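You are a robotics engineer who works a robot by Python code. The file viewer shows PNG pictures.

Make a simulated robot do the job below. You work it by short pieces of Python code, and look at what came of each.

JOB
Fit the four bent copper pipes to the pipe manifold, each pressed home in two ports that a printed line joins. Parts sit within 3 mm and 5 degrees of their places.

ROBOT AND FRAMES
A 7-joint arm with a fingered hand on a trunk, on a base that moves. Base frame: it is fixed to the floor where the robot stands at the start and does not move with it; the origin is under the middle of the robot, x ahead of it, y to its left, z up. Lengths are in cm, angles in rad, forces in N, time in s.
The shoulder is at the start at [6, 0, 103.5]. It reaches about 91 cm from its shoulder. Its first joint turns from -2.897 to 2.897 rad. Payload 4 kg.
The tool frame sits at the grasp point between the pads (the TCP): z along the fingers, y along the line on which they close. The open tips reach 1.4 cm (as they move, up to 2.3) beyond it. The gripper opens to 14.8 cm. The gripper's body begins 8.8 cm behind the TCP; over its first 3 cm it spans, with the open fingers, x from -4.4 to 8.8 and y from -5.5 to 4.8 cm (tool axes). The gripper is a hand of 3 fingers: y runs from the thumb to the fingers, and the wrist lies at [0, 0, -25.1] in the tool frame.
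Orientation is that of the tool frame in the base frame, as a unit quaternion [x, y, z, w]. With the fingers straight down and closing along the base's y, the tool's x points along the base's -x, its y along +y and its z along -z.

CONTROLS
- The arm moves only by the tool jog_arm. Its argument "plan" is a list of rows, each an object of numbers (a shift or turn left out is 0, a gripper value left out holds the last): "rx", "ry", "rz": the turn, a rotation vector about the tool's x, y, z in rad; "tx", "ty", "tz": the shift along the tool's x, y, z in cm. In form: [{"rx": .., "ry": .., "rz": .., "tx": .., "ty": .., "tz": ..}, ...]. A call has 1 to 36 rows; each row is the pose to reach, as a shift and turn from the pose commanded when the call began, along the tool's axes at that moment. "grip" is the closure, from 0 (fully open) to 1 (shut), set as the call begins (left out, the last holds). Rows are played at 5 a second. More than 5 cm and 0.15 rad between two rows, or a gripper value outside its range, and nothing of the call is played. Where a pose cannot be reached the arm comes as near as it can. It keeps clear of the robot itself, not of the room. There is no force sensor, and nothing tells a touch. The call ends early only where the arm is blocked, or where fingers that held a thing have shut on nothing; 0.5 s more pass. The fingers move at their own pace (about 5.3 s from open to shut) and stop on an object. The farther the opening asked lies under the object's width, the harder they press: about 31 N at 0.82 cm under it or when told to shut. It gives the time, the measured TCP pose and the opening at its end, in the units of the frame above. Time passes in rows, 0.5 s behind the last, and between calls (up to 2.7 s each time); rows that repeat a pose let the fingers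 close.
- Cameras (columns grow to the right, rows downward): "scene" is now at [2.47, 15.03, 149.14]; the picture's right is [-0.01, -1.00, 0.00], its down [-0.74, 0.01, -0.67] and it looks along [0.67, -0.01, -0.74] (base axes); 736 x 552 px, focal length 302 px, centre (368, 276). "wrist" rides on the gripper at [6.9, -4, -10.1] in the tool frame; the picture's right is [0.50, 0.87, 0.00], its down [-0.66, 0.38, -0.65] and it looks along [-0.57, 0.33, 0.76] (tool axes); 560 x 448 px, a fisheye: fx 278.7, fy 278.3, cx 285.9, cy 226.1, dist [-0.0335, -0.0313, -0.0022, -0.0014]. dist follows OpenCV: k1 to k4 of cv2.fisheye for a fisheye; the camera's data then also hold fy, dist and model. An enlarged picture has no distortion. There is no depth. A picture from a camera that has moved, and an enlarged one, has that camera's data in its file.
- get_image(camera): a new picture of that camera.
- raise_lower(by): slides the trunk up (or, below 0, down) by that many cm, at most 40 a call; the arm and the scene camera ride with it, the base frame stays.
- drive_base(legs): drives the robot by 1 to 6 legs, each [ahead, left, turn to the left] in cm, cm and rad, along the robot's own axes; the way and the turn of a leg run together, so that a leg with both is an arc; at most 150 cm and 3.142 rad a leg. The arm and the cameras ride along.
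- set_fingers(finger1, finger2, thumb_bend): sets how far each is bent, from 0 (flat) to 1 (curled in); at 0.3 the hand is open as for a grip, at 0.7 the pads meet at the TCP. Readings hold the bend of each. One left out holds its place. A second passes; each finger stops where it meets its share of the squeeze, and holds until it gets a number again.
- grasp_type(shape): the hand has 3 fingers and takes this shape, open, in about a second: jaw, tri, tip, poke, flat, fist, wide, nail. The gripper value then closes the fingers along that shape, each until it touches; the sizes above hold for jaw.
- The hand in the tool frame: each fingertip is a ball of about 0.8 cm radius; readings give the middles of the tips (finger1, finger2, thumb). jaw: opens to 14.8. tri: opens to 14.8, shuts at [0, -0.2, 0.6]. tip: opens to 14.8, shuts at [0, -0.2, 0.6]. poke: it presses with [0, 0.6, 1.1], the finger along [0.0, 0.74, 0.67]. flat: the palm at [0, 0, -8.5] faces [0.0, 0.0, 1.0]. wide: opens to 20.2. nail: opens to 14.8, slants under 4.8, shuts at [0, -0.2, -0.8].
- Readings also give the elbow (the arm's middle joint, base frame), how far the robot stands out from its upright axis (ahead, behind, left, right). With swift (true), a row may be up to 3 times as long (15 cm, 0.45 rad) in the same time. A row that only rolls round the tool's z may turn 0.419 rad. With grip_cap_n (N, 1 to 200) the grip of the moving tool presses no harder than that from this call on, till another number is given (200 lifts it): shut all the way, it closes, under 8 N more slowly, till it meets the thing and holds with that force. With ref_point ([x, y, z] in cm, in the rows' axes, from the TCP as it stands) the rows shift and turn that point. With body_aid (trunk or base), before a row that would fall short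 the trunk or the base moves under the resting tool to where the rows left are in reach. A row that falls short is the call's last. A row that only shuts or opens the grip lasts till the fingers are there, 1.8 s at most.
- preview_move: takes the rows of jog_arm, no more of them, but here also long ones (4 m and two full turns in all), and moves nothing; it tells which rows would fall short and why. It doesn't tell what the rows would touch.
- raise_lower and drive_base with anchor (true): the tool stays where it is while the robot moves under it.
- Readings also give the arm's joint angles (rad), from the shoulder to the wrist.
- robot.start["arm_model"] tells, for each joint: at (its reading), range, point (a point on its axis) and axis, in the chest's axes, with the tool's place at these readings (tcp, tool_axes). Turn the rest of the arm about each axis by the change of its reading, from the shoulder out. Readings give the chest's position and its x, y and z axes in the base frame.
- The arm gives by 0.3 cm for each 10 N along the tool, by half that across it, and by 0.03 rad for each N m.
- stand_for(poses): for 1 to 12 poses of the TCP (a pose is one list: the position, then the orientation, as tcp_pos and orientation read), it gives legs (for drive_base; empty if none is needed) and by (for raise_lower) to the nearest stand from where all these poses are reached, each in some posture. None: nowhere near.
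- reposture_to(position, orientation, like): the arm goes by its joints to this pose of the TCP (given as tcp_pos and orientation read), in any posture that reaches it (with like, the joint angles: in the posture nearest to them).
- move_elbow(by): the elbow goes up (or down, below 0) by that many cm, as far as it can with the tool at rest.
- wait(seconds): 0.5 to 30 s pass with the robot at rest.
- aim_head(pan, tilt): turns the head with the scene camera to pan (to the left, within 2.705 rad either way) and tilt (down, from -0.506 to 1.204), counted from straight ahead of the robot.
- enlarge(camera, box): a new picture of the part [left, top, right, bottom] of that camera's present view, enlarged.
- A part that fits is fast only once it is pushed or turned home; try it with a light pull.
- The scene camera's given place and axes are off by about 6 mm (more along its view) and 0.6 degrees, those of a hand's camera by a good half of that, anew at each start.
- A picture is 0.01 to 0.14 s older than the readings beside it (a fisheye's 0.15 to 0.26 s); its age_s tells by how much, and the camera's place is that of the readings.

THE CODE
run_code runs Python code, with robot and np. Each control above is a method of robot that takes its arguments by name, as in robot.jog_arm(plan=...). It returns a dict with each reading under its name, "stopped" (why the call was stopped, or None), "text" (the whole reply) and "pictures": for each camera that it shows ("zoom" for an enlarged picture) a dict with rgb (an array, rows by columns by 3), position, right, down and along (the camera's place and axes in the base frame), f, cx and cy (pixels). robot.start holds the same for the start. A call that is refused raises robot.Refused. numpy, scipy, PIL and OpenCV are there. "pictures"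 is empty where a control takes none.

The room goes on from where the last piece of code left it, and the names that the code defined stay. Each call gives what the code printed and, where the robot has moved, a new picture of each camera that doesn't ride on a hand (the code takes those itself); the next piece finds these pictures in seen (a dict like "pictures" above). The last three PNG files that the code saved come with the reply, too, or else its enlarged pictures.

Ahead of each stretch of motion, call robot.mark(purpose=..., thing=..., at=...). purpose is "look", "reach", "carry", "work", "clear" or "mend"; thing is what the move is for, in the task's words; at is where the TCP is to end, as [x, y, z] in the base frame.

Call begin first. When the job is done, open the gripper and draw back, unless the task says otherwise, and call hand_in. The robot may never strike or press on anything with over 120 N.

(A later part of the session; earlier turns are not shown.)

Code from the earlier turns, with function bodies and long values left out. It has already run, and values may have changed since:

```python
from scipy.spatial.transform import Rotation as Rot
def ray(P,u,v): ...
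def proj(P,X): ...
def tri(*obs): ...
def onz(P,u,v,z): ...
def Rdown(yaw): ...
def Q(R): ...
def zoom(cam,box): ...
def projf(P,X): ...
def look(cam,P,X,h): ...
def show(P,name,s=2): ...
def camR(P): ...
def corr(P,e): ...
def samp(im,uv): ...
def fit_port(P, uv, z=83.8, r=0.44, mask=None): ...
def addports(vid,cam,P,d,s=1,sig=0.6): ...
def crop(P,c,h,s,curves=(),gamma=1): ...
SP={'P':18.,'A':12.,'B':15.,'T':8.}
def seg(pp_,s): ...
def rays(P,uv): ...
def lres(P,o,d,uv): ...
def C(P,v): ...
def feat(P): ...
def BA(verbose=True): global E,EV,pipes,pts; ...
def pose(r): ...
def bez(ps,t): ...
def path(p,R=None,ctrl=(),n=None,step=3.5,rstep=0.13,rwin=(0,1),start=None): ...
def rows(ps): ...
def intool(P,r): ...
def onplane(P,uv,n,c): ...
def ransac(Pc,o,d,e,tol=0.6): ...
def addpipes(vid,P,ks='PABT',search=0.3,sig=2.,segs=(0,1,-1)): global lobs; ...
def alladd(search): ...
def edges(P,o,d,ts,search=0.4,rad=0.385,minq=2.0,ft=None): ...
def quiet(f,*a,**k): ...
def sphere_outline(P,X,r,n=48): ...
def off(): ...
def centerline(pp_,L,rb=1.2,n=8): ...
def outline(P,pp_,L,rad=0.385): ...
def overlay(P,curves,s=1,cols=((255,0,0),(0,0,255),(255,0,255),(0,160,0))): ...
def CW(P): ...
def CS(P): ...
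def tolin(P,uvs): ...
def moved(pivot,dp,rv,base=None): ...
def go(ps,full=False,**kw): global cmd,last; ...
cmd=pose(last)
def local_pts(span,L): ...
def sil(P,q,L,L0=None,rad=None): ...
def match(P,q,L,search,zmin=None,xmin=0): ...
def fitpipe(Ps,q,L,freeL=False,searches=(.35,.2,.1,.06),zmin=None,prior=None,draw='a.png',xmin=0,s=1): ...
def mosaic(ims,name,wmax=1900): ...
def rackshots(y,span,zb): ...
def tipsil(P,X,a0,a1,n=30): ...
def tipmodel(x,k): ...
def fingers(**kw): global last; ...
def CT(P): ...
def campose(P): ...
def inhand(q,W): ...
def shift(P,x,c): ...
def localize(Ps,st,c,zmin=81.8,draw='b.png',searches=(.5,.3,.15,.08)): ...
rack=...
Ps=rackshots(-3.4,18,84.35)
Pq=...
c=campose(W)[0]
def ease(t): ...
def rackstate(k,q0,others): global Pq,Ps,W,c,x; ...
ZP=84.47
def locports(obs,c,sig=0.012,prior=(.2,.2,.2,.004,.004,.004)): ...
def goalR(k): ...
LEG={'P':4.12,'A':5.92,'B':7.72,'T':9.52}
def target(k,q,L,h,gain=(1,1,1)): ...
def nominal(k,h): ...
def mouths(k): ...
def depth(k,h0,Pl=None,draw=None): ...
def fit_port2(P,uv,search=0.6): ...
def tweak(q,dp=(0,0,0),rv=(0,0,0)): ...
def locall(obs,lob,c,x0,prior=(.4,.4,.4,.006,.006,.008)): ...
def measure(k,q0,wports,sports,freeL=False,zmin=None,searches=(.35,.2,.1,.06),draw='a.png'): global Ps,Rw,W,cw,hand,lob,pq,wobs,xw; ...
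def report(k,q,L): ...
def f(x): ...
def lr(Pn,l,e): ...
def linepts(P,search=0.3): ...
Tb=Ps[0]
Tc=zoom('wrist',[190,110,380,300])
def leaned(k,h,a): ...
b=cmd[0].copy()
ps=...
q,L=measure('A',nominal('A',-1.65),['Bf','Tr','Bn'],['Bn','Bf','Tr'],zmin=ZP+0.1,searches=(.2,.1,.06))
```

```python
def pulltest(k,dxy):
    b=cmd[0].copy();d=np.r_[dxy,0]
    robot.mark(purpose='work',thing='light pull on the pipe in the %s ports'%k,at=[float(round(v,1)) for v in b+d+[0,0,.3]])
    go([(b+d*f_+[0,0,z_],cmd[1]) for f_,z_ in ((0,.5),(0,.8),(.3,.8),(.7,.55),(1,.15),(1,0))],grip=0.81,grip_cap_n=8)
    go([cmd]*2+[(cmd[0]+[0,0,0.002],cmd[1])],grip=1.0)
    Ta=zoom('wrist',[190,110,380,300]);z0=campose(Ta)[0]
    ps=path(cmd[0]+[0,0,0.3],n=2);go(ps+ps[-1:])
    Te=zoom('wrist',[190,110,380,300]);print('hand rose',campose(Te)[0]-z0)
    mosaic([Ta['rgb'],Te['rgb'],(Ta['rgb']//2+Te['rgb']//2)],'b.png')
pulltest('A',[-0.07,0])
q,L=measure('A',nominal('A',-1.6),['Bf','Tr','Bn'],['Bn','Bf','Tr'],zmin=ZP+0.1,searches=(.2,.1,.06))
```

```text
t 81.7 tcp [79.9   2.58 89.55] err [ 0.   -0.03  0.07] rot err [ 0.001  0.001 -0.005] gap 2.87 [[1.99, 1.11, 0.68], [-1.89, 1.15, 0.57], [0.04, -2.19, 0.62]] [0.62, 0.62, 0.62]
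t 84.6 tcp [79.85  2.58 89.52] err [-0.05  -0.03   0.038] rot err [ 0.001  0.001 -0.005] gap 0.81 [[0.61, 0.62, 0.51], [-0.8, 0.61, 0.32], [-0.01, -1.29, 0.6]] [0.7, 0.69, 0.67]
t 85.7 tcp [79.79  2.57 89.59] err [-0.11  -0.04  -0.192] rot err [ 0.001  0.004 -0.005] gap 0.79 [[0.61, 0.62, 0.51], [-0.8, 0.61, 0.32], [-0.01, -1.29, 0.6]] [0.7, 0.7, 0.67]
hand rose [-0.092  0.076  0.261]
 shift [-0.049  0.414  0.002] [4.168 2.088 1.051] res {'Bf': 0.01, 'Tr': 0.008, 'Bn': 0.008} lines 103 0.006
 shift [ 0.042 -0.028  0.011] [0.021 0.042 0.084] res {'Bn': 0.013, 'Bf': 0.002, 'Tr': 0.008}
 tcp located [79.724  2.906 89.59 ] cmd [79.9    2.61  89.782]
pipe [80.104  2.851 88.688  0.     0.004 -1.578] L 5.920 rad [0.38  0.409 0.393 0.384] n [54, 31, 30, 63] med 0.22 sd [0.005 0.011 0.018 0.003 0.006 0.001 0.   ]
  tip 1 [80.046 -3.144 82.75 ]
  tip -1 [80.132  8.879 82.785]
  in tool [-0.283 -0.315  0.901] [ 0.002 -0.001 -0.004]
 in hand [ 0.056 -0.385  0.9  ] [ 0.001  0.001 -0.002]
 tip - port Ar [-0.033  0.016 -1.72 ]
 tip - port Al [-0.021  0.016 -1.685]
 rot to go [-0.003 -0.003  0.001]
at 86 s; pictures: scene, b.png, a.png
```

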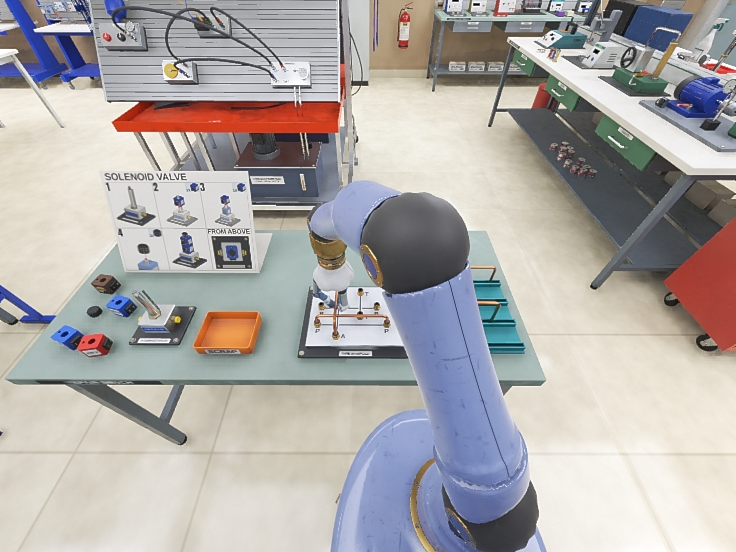

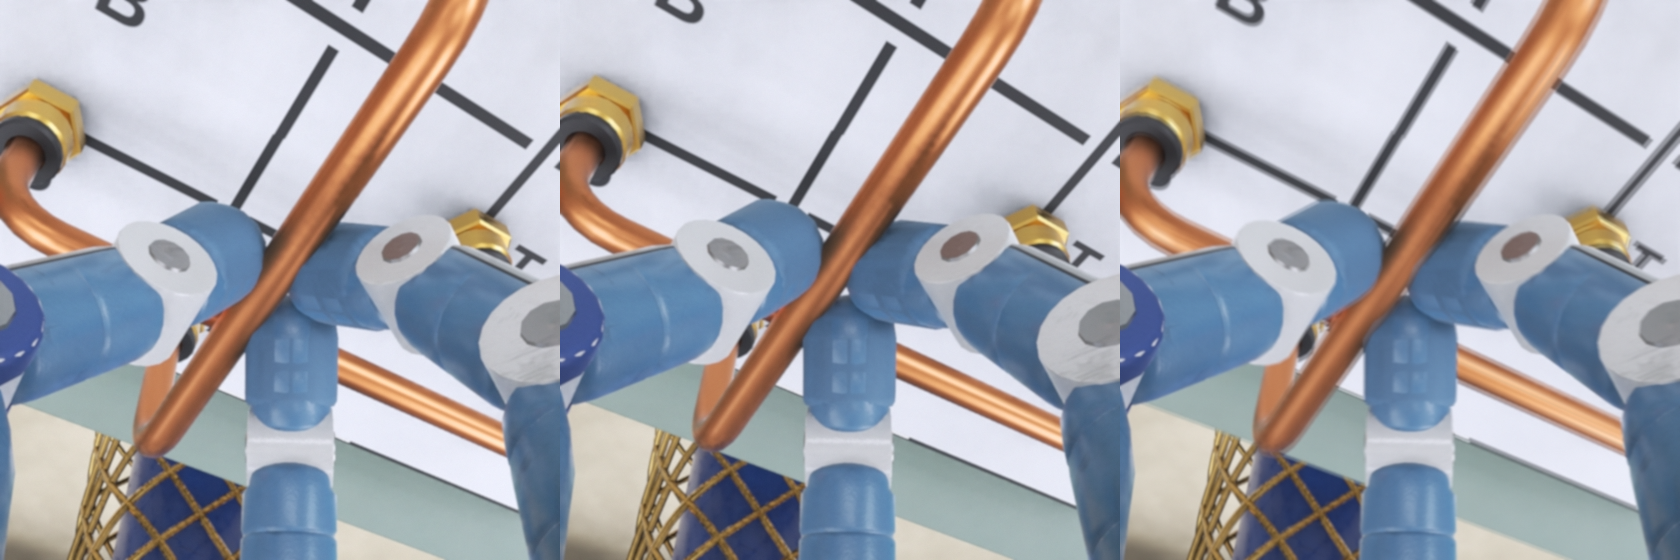

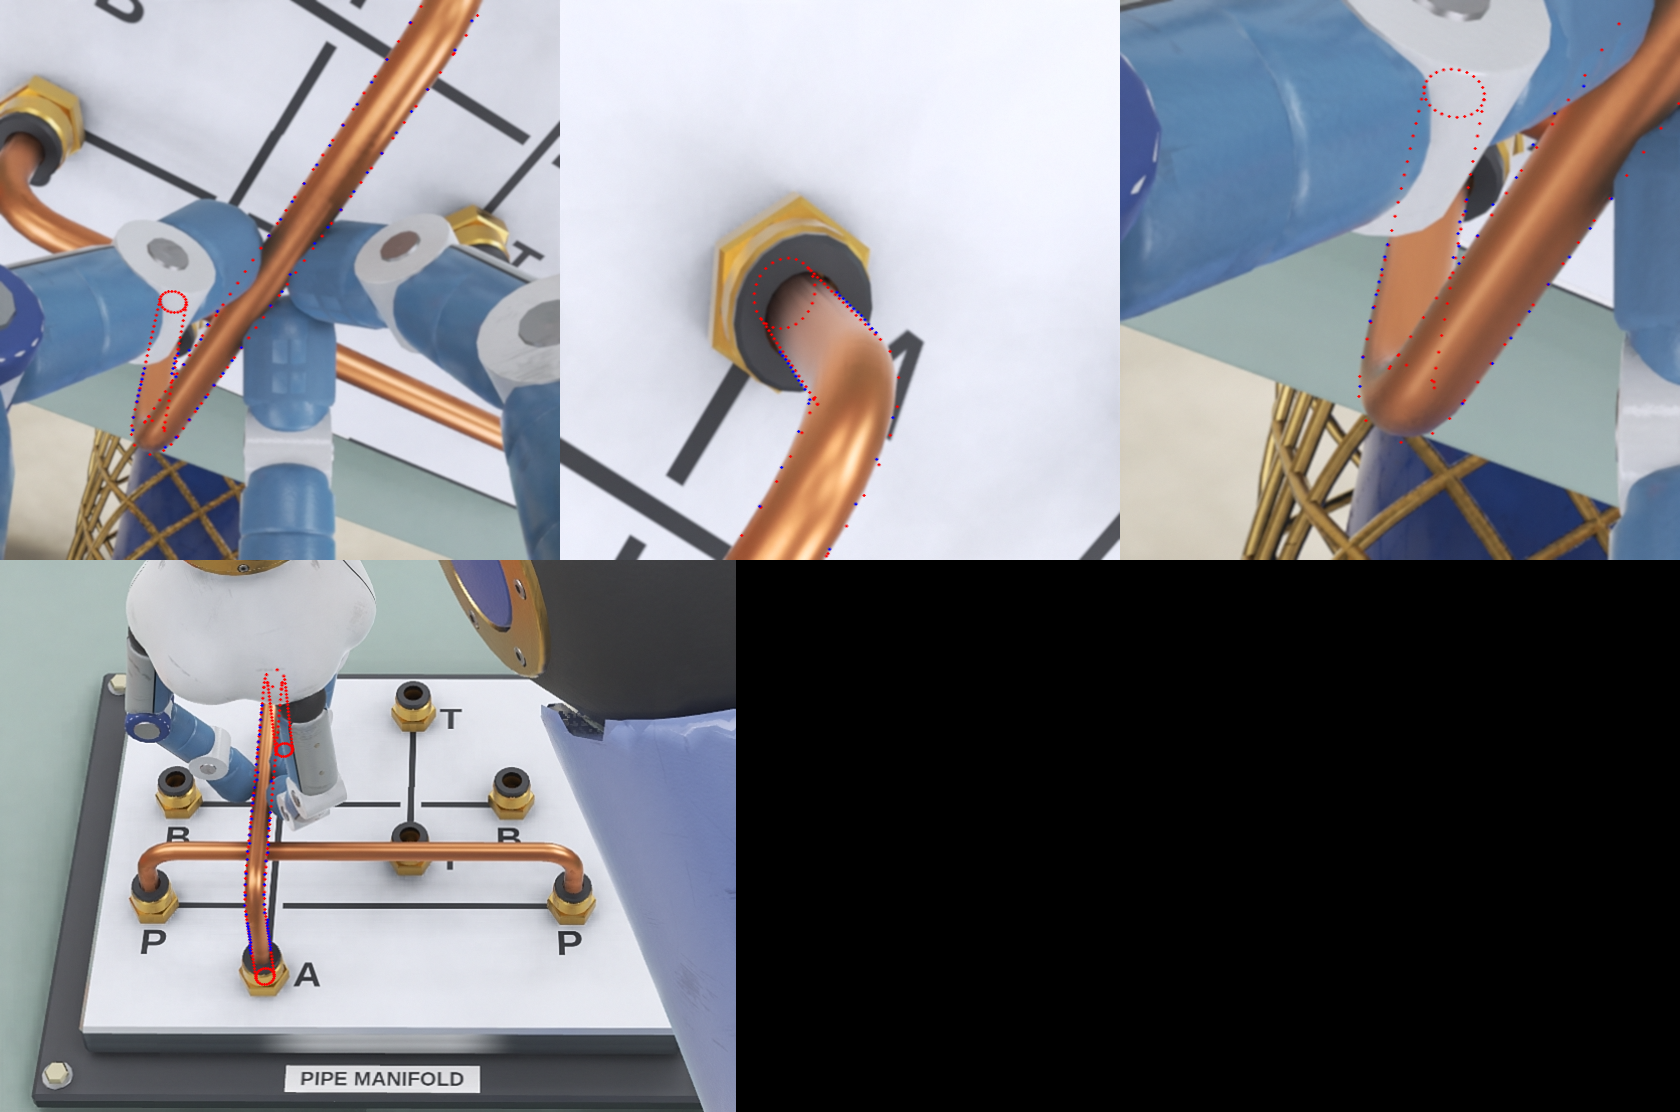

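```python
robot.mark(purpose='clear',thing='pipe in the A ports',at=[79.9,2.6,89.8])
r=go([cmd],grip=0.715)
robot.mark(purpose='reach',thing='15 cm bent copper pipe (line B)',at=[43.0,-10.37,88.57])
tgt=np.array([43.03,-10.38,88.55])
ps=path(tgt,Rdown(-0.003),ctrl=[cmd[0]+[0,0,6],[62,-6,96],[43.03,-10.38,96],[43.03,-10.38,93]],n=18,step=4.2,rwin=(0.12,0.82),rstep=0.145)
for p_,R_ in ps[::2]:print(p_,R_[:2,0])
print(len(ps),robot.preview_move(plan=rows(ps))['text'])
r=go(ps+ps[-1:],grip_cap_n=10)
q9=rackstate('B',rack['B'],'T')
```

```text
t 87.4 tcp [79.97  2.52 89.81] err [ 0.07  -0.09   0.028] rot err [ 0.001  0.001 -0.005] gap 4.26 [[2.47, 1.46, 0.57], [-2.51, 1.42, 0.63], [0.01, -2.83, 0.62]] [0.59, 0.59, 0.59]
[79.846  2.584 90.288] [-0.006 -1.   ]
[78.936  2.165 91.755] [-0.006 -1.   ]
[75.961  0.869 93.321] [ 0.086 -0.996]
[70.445 -1.365 94.523] [ 0.316 -0.949]
[63.094 -4.105 95.123] [ 0.552 -0.834]
[55.498 -6.697 95.05 ] [ 0.76 -0.65]
[49.305 -8.634 94.336] [ 0.908 -0.418]
[45.399 -9.758 93.103] [ 0.985 -0.171]
[ 43.612 -10.235  91.58 ] [ 1.    -0.003]
[ 43.098 -10.364  90.086] [ 1.    -0.003]
[ 43.031 -10.38   88.974] [ 1.    -0.003]
[ 43.03 -10.38  88.55] [ 1.    -0.003]
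23 every row is in reach
fingertips at the last pose, as now bent (base frame): [[45.5, -11.9, 88.1], [40.5, -11.8, 88.1], [43.0, -7.5, 88.1]]
t 92.3 tcp [ 43.   -10.32  88.63] err [-0.03  0.06  0.08] rot err [-0.002  0.     0.003] gap 4.26 [[2.47, 1.46, 0.57], [-2.51, 1.42, 0.63], [0.01, -2.83, 0.62]] [0.59, 0.59, 0.59]
cam shift [-0.034  0.029  0.132] [  1.619  -6.296 -15.692] med 0.37266121924221407
tcp by cam [ 42.871 -10.392  88.593] located [ 42.837 -10.363  88.726]
pipe [ 42.892 -10.622  87.633   0.016   0.019  -0.031] L 7.720 rad [0.394 0.403 0.401 0.382] n [98, 46, 57, 113] med 0.45 sd [0.011 0.006 0.011 0.002 0.002 0.001 0.   ]
  tip 1 [ 50.25  -10.73   79.773]
  tip -1 [ 35.25  -10.266  80.057]
  in tool [-0.108  0.3    0.998] [ 0.018 -0.019  0.031]
pipe - tcp [ 0.055 -0.259 -1.093]
at 92 s; pictures: scene, a.png
```

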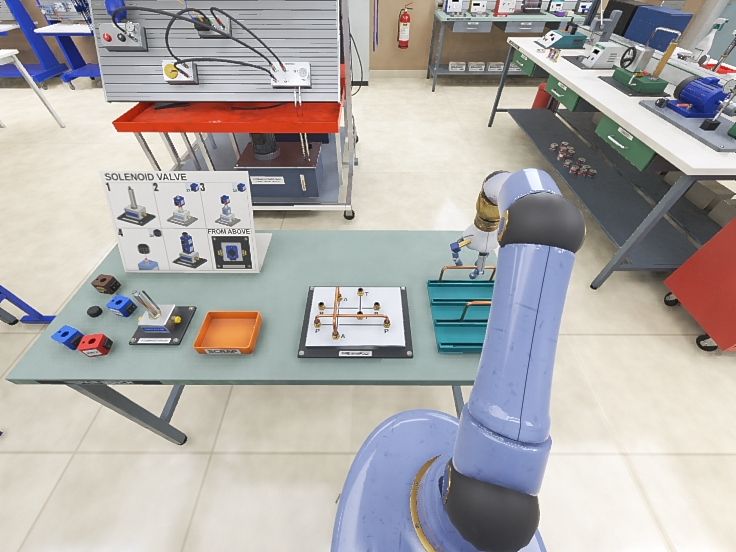

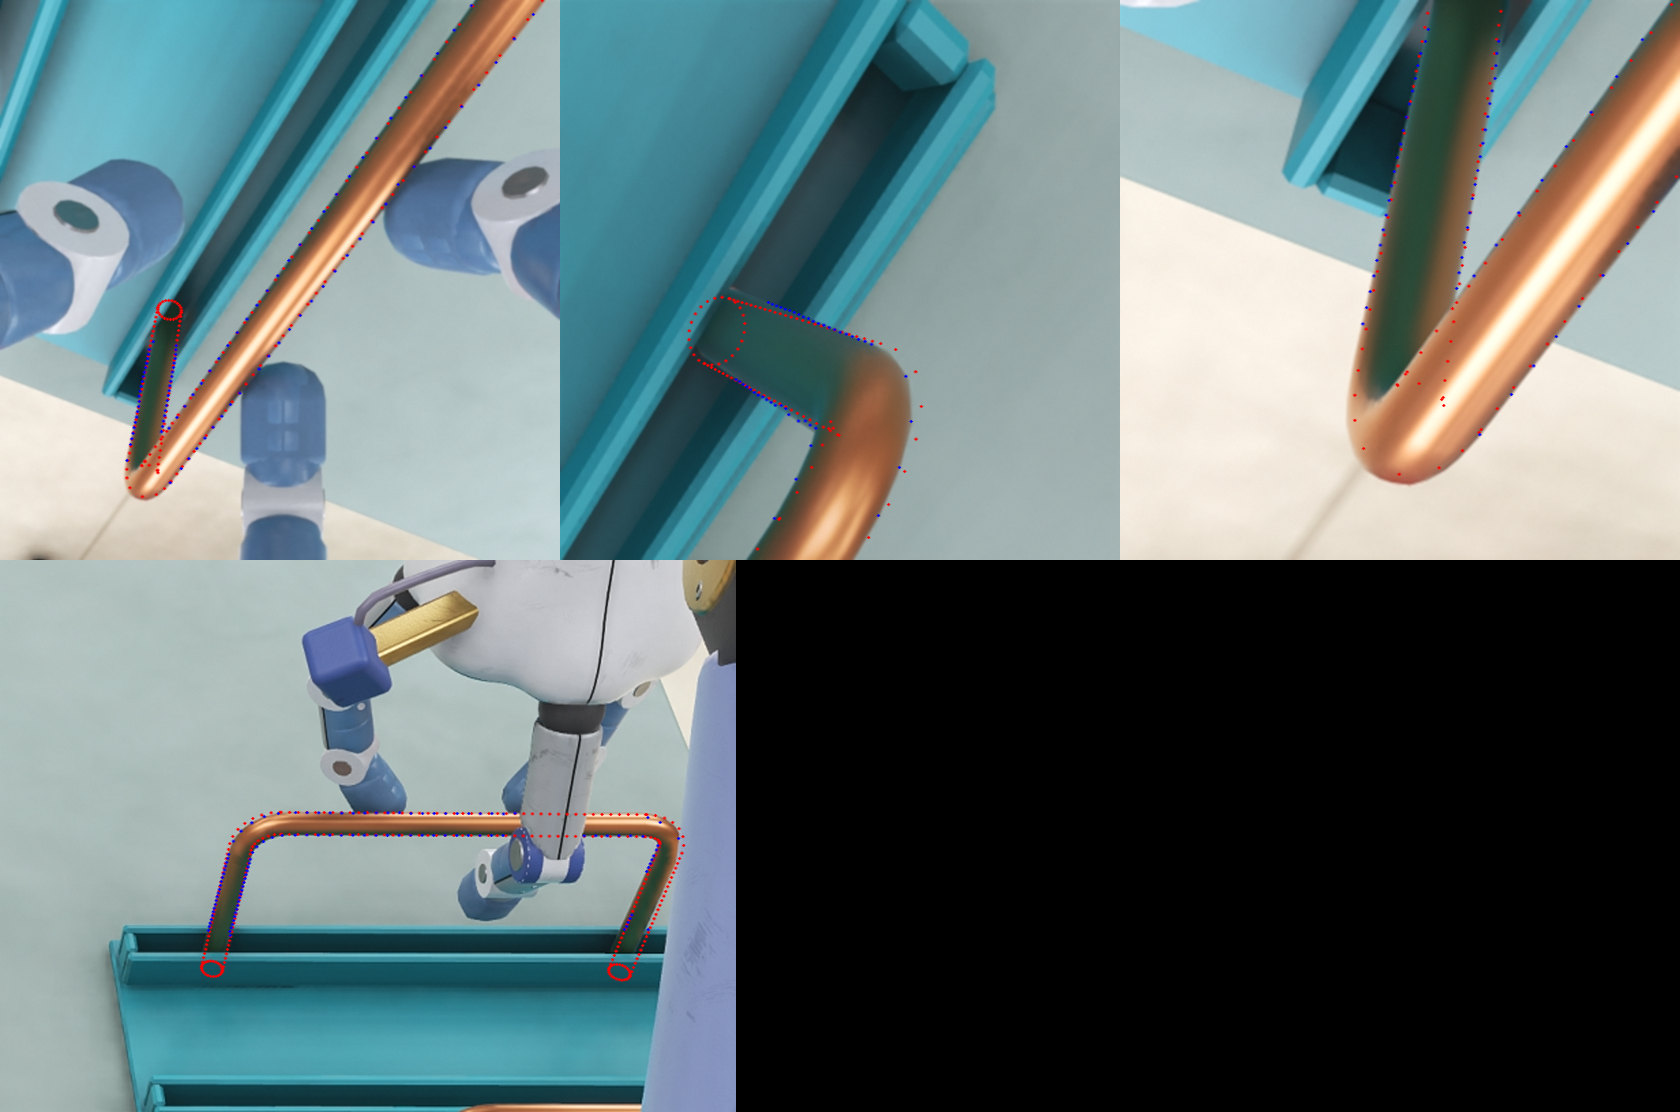

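```python
xs=localize([Ps[3]],[(rack['B'],7.6)],np.array([43,-10,87.]),draw=None,searches=(.2,.1,.06))
x=localize(Ps[:3]+Pq,[(rack['B'],7.6),(rack['T'],9.4)],c,draw='a.png',searches=(.2,.1,.06));print(c+x[:3],rack['B'][:3]-c-x[:3])
```

```text
cam shift [0.04  0.031 0.045] [-0.575 -0.957  2.96 ] med 0.13213566407483837
cam shift [0.149 0.162 0.08 ] [-4.279 -6.288  1.035] med 0.4782466041424326
[ 43.02  -10.23   88.673] [-0.04  -0.16  -0.783]
at 92 s; pictures: a.png
```

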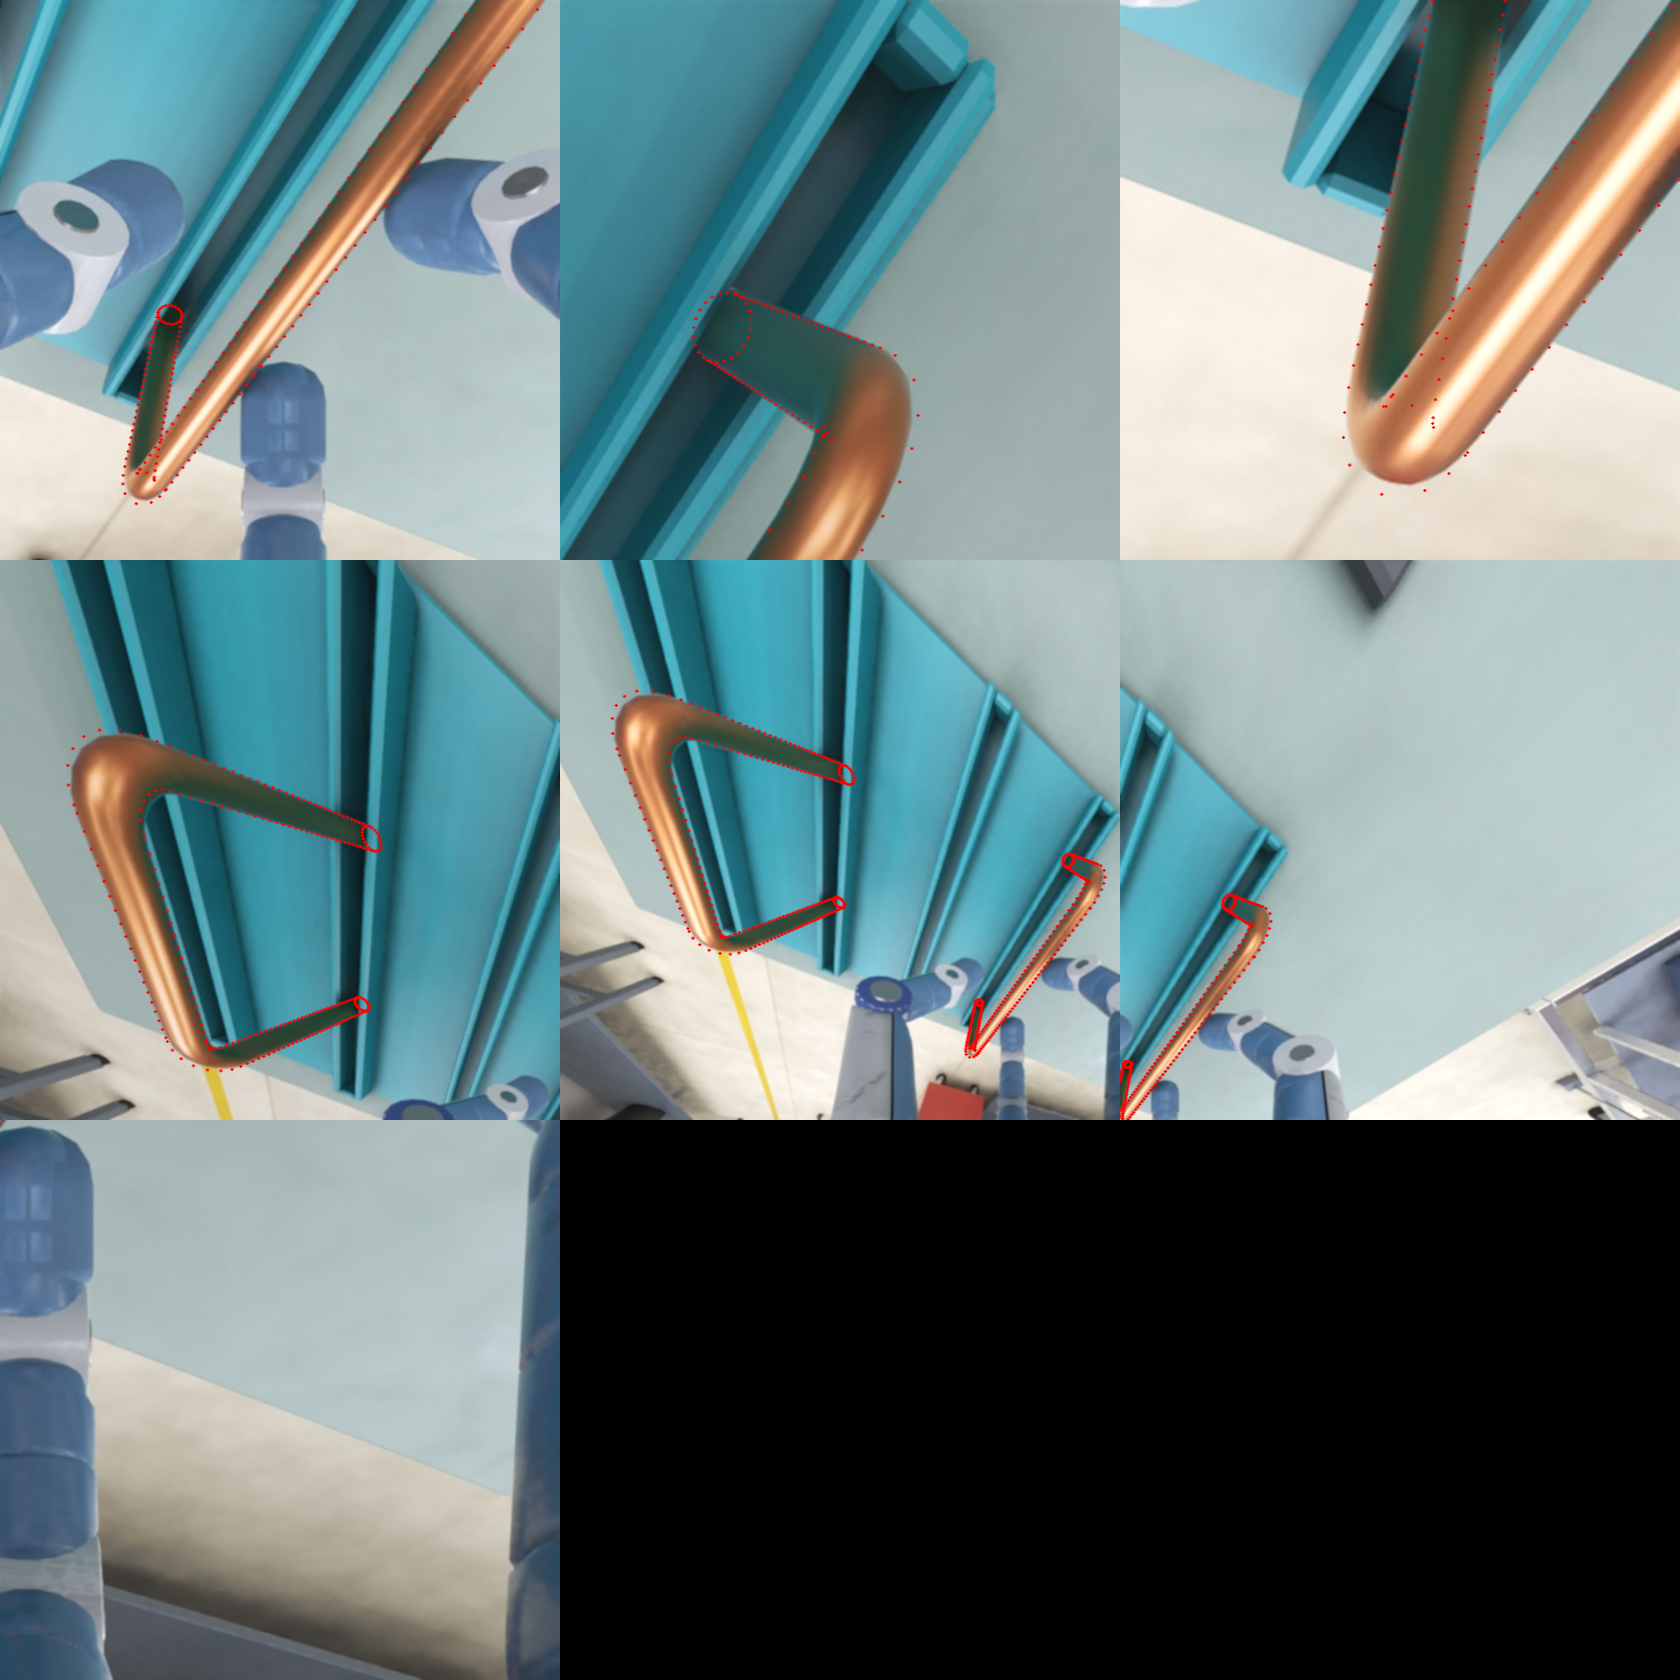

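```python
r=go([(cmd[0]+[0,-0.09,-0.06],cmd[1])])
fingers(finger1=0.615,finger2=0.615,thumb_bend=0.705)
T2=zoom('wrist',[190,110,380,300])
robot.mark(purpose='carry',thing='15 cm bent copper pipe (line B)',at=[77.1,-0.5,91.4])
r=go([cmd,cmd]+path(cmd[0]+[0,0,0.9],n=3))
T3=zoom('wrist',[190,110,380,300]);mosaic([T2['rgb'],T3['rgb'],Tb['rgb']//2+T3['rgb']//2],'b.png')
Ps=rackshots(-10.4,15,88.8);W=robot.get_image(camera='wrist')['pictures']['wrist']
q,L=fitpipe(Ps[:3],rack['B']+[0,0,.9,0,0,0,0],7.72,zmin=81.8,searches=(.5,.35,.2,.1,.06));print(inhand(q,W))
```

```text
t 92.7 tcp [ 42.89 -10.53  88.51] err [-0.14 -0.06  0.02] rot err [-0.002  0.     0.003] gap 4.26 [[2.47, 1.46, 0.57], [-2.51, 1.42, 0.63], [0.01, -2.83, 0.62]] [0.59, 0.59, 0.59]
t 94.0 None tcp [42.9, -10.52, 88.48] gap 1.79 [[2.25, 1.11, 0.63], [-2.06, 1.17, 0.52], [0.02, -1.19, 0.72]] [0.61, 0.61, 0.69] fingers
t 95.5 tcp [ 42.86 -10.6   89.6 ] err [-0.17 -0.13  0.21] rot err [-0.002  0.     0.003] gap 1.46 [[1.98, 1.2, 0.67], [-2.03, 1.15, 0.66], [-0.05, -0.81, 0.59]] [0.61, 0.61, 0.7]
pipe [ 42.895 -10.536  88.809   0.016  -0.009   0.005] L 7.720 rad [0.379 0.398 0.39 ] n [86, 57, 49] med 0.25 sd [0.011 0.014 0.038 0.004 0.002 0.001 0.   ]
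  tip 1 [ 50.468 -10.373  81.158]
  tip -1 [ 35.459 -10.452  81.023]
  in tool [ 0.035 -0.065  0.791] [ 0.018  0.009 -0.005]
[-0.085  0.111  0.633  0.016  0.008 -0.005]
at 95 s; pictures: scene, b.png, a.png
```

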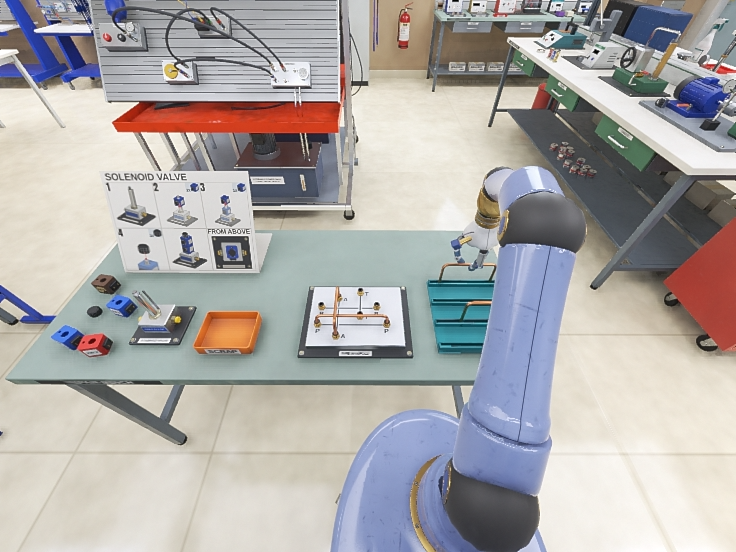

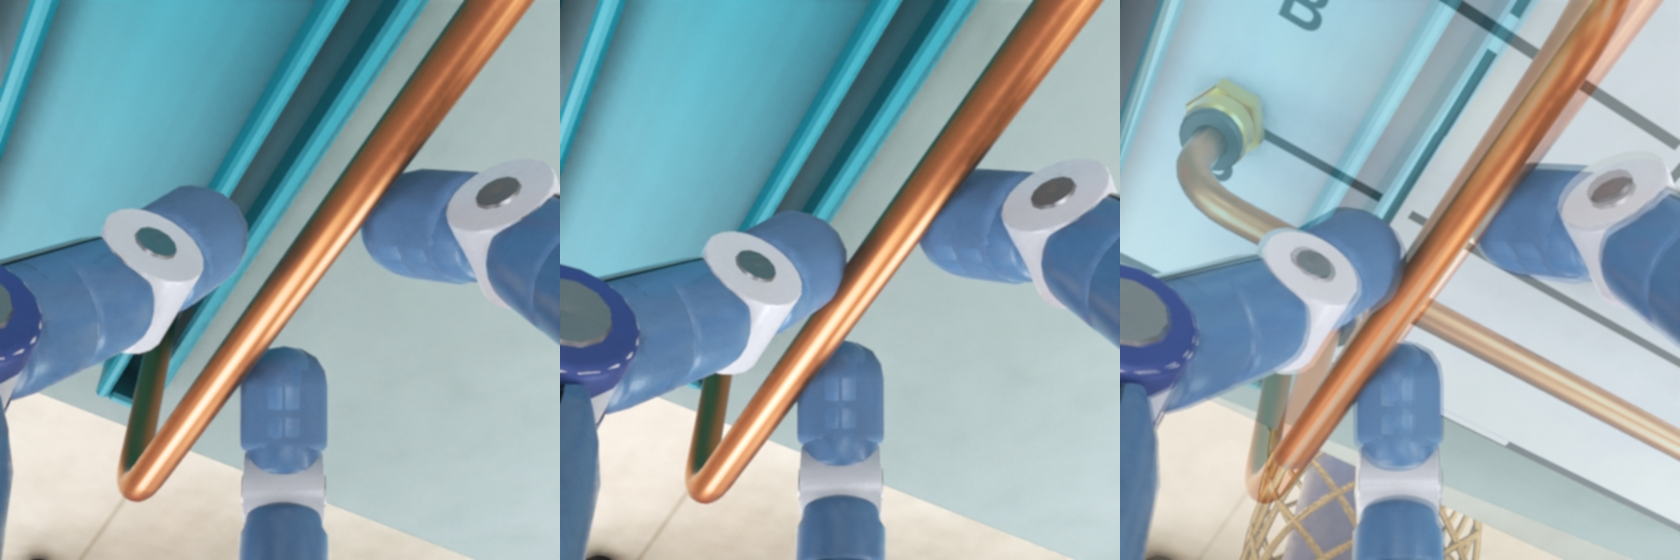

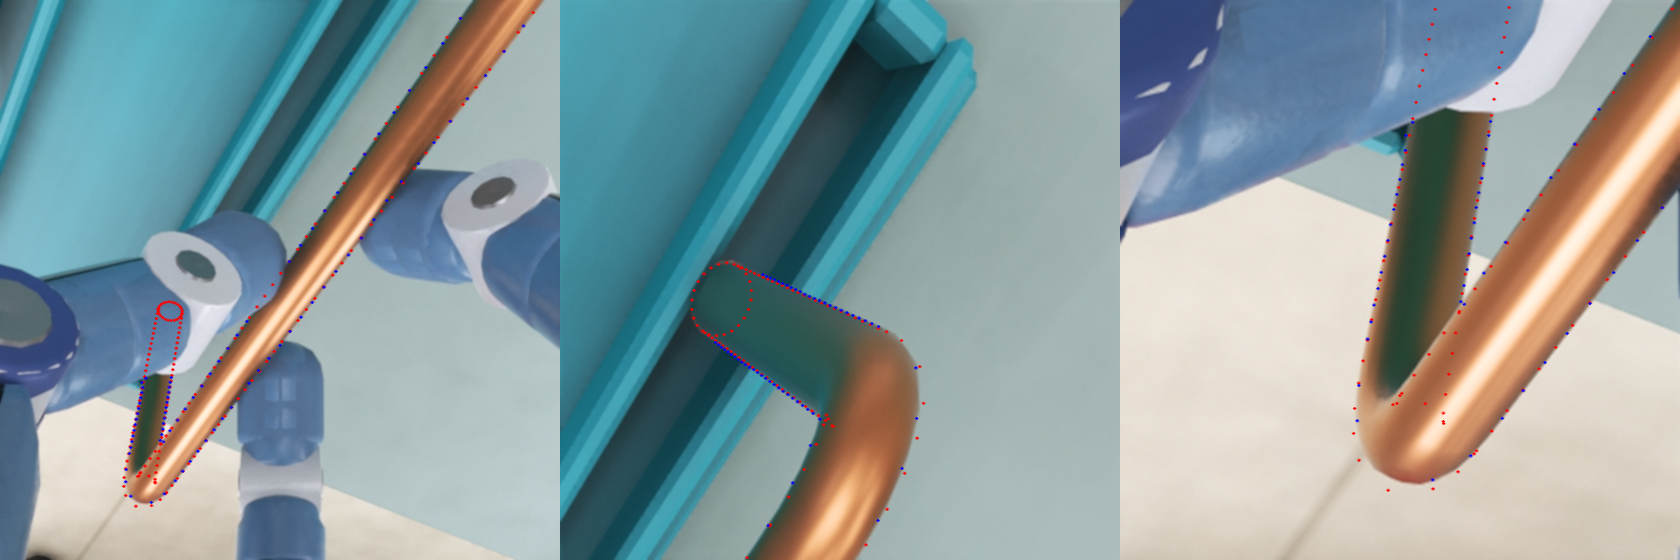

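```python
def clearance(ps,k,others):
    loc=centerline(np.r_[0,0,0,0,0,0,SP[k]],LEG[k])*[1,1,-1]+[0,0,.7];O=np.vstack([centerline(o,L_) for o,L_ in others]);o=[]
    al=[cmd]+ps
    for (a,Ra),(b_,Rb) in zip(al[:-1],al[1:]):
        o.append(min(np.linalg.norm(((a+loc@Ra.T)*(1-t)+(b_+loc@Rb.T)*t)[:,None]-O[None],axis=2).min() for t in(0,.25,.5,.75,1))-0.8)
    return np.round(o,1)
tgt=np.array([77.2,-0.39,93.3])
ps=path(tgt,Rot.from_rotvec([-0.013,0.007,0]).as_matrix()@Rdown(-0.009),ctrl=[[43.03,-10.47,98],[52,-10.47,98],[76,-10,99],[77.2,-0.39,99]],n=20)
print(clearance(ps,'B',[(nominal('A',-1.7),LEG['A']),(nominal('P',-1.7),LEG['P']),(rack['T'],9.4)]))
print(np.array([p_ for p_,_ in ps[::2]]))
print(len(ps),robot.preview_move(plan=rows(ps))['text'])
```

```text
[13.3 13.3 13.3 13.3 13.3 13.2 13.1 12.9 12.7 12.4 12.4 10.3  7.2  4.5  2.4  1.3  1.2  1.7  2.5  3.1  3.5  3.7  3.5  3.2  3.1]
[[ 43.052 -10.47   90.046]
 [ 43.454 -10.468  91.936]
 [ 44.94  -10.442  94.029]
 [ 48.168 -10.31   95.826]
 [ 53.303  -9.901  97.113]
 [ 59.731  -8.998  97.877]
 [ 66.23   -7.48   98.159]
 [ 71.532  -5.469  97.965]
 [ 74.943  -3.363  97.283]
 [ 76.58   -1.674  96.173]
 [ 77.106  -0.718  94.862]
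 [ 77.196  -0.415  93.753]
 [ 77.2    -0.39   93.3  ]]
25 every row is in reach
fingertips at the last pose, as now bent (base frame): [[79.2, -1.7, 92.7], [75.0, -1.5, 92.7], [77.2, 0.3, 92.7]]
at 95 s; pictures: scene
```

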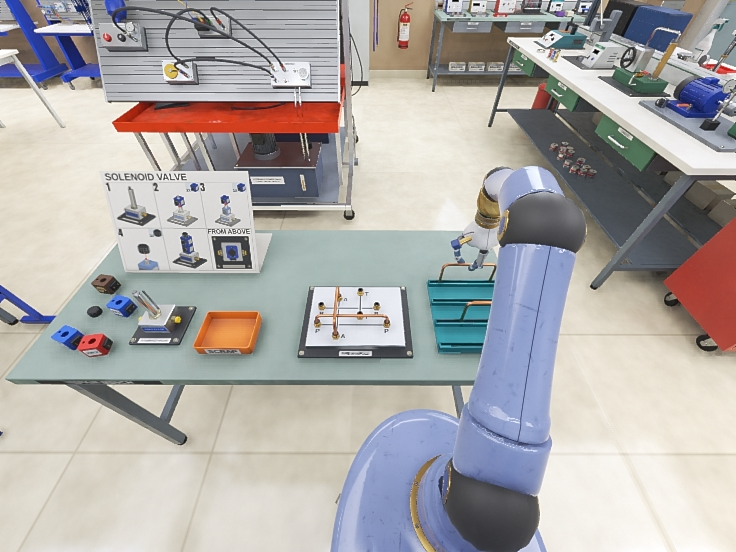

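```python
ps=path(tgt,Rot.from_rotvec([-0.013,0.007,0]).as_matrix()@Rdown(-0.009),ctrl=[[43.03,-10.47,98],[52,-10.47,100],[76,-10,101],[77.2,-0.39,100]],n=20,step=4)
print(clearance(ps,'B',[(nominal('A',-1.7),LEG['A']),(nominal('P',-1.7),LEG['P']),(rack['T'],9.4)]))
r=go(ps+ps[-1:])
RB=1.7
q,L=measure('B',nominal('B',0.5),['Bf','Tr','Tl','Pf'],['Tl','Bn','Bf'])
q2,L2=fitpipe(Ps,q,L,freeL=True,searches=(.1,.06,.04),draw=None);report('B',q2,L2)
mouths('B');show(W,'c.png')
```

```text
[13.3 13.3 13.3 13.4 13.2 13.1 13.  12.7 12.5 12.5  9.1  5.9  3.5  2.1  1.8  2.   2.7  3.3  3.6  3.7  3.3  3.1]
t 100.2 tcp [77.22 -0.52 93.35] err [ 0.02 -0.13  0.05] rot err [ 0.003  0.001 -0.003] gap 1.45 [[1.98, 1.2, 0.67], [-2.14, 1.08, 0.6], [-0.05, -0.81, 0.59]] [0.61, 0.61, 0.7]
 shift [-0.073  0.493  0.064] [ 3.832  4.383 -0.284] res {'Bf': 0.128, 'Tr': 0.017, 'Tl': 0.026, 'Pf': 0.098} lines 85 0.0062
 shift [ 0.04  -0.015  0.028] [-0.019  0.01   0.02 ] res {'Tl': 0.014, 'Bn': 0.013, 'Bf': 0.005}
 tcp located [77.135 -0.059 93.357] cmd [77.2  -0.39 93.3 ]
pipe [77.088 -0.205 92.637  0.041 -0.002 -0.001] L 7.720 rad [0.374 0.348 0.384 0.373] n [83, 63, 51, 210] med 0.36 sd [0.005 0.006 0.009 0.001 0.001 0.001 0.   ]
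  tip 1 [84.612  0.098 84.935]
  tip -1 [69.588  0.116 84.912]
  in tool [-0.13  -0.32   0.711] [ 0.051  0.009 -0.011]
 in hand [-0.038  0.142  0.722] [ 0.047  0.012 -0.008]
 tip - port Bf [0.007 0.282 0.465]
 tip - port Bn [0.007 0.209 0.442]
 rot to go [-0.041  0.002 -0.005]
pipe [77.087 -0.221 92.613  0.046 -0.001 -0.001] L 7.643 rad [0.378 0.358 0.387 0.374] n [80, 40, 49, 204] med 0.46 sd [0.005 0.007 0.012 0.002 0.001 0.001 0.025]
  tip 1 [84.61   0.121 84.989]
  tip -1 [69.586  0.139 84.967]
  in tool [-0.131 -0.304  0.735] [ 0.056  0.009 -0.011]
 in hand [-0.039  0.158  0.746] [ 0.053  0.011 -0.008]
 tip - port Bf [0.005 0.305 0.519]
 tip - port Bn [0.004 0.232 0.498]
 rot to go [-0.046  0.002 -0.005]
at 100 s; pictures: scene, a.png, b.png, c.png
```

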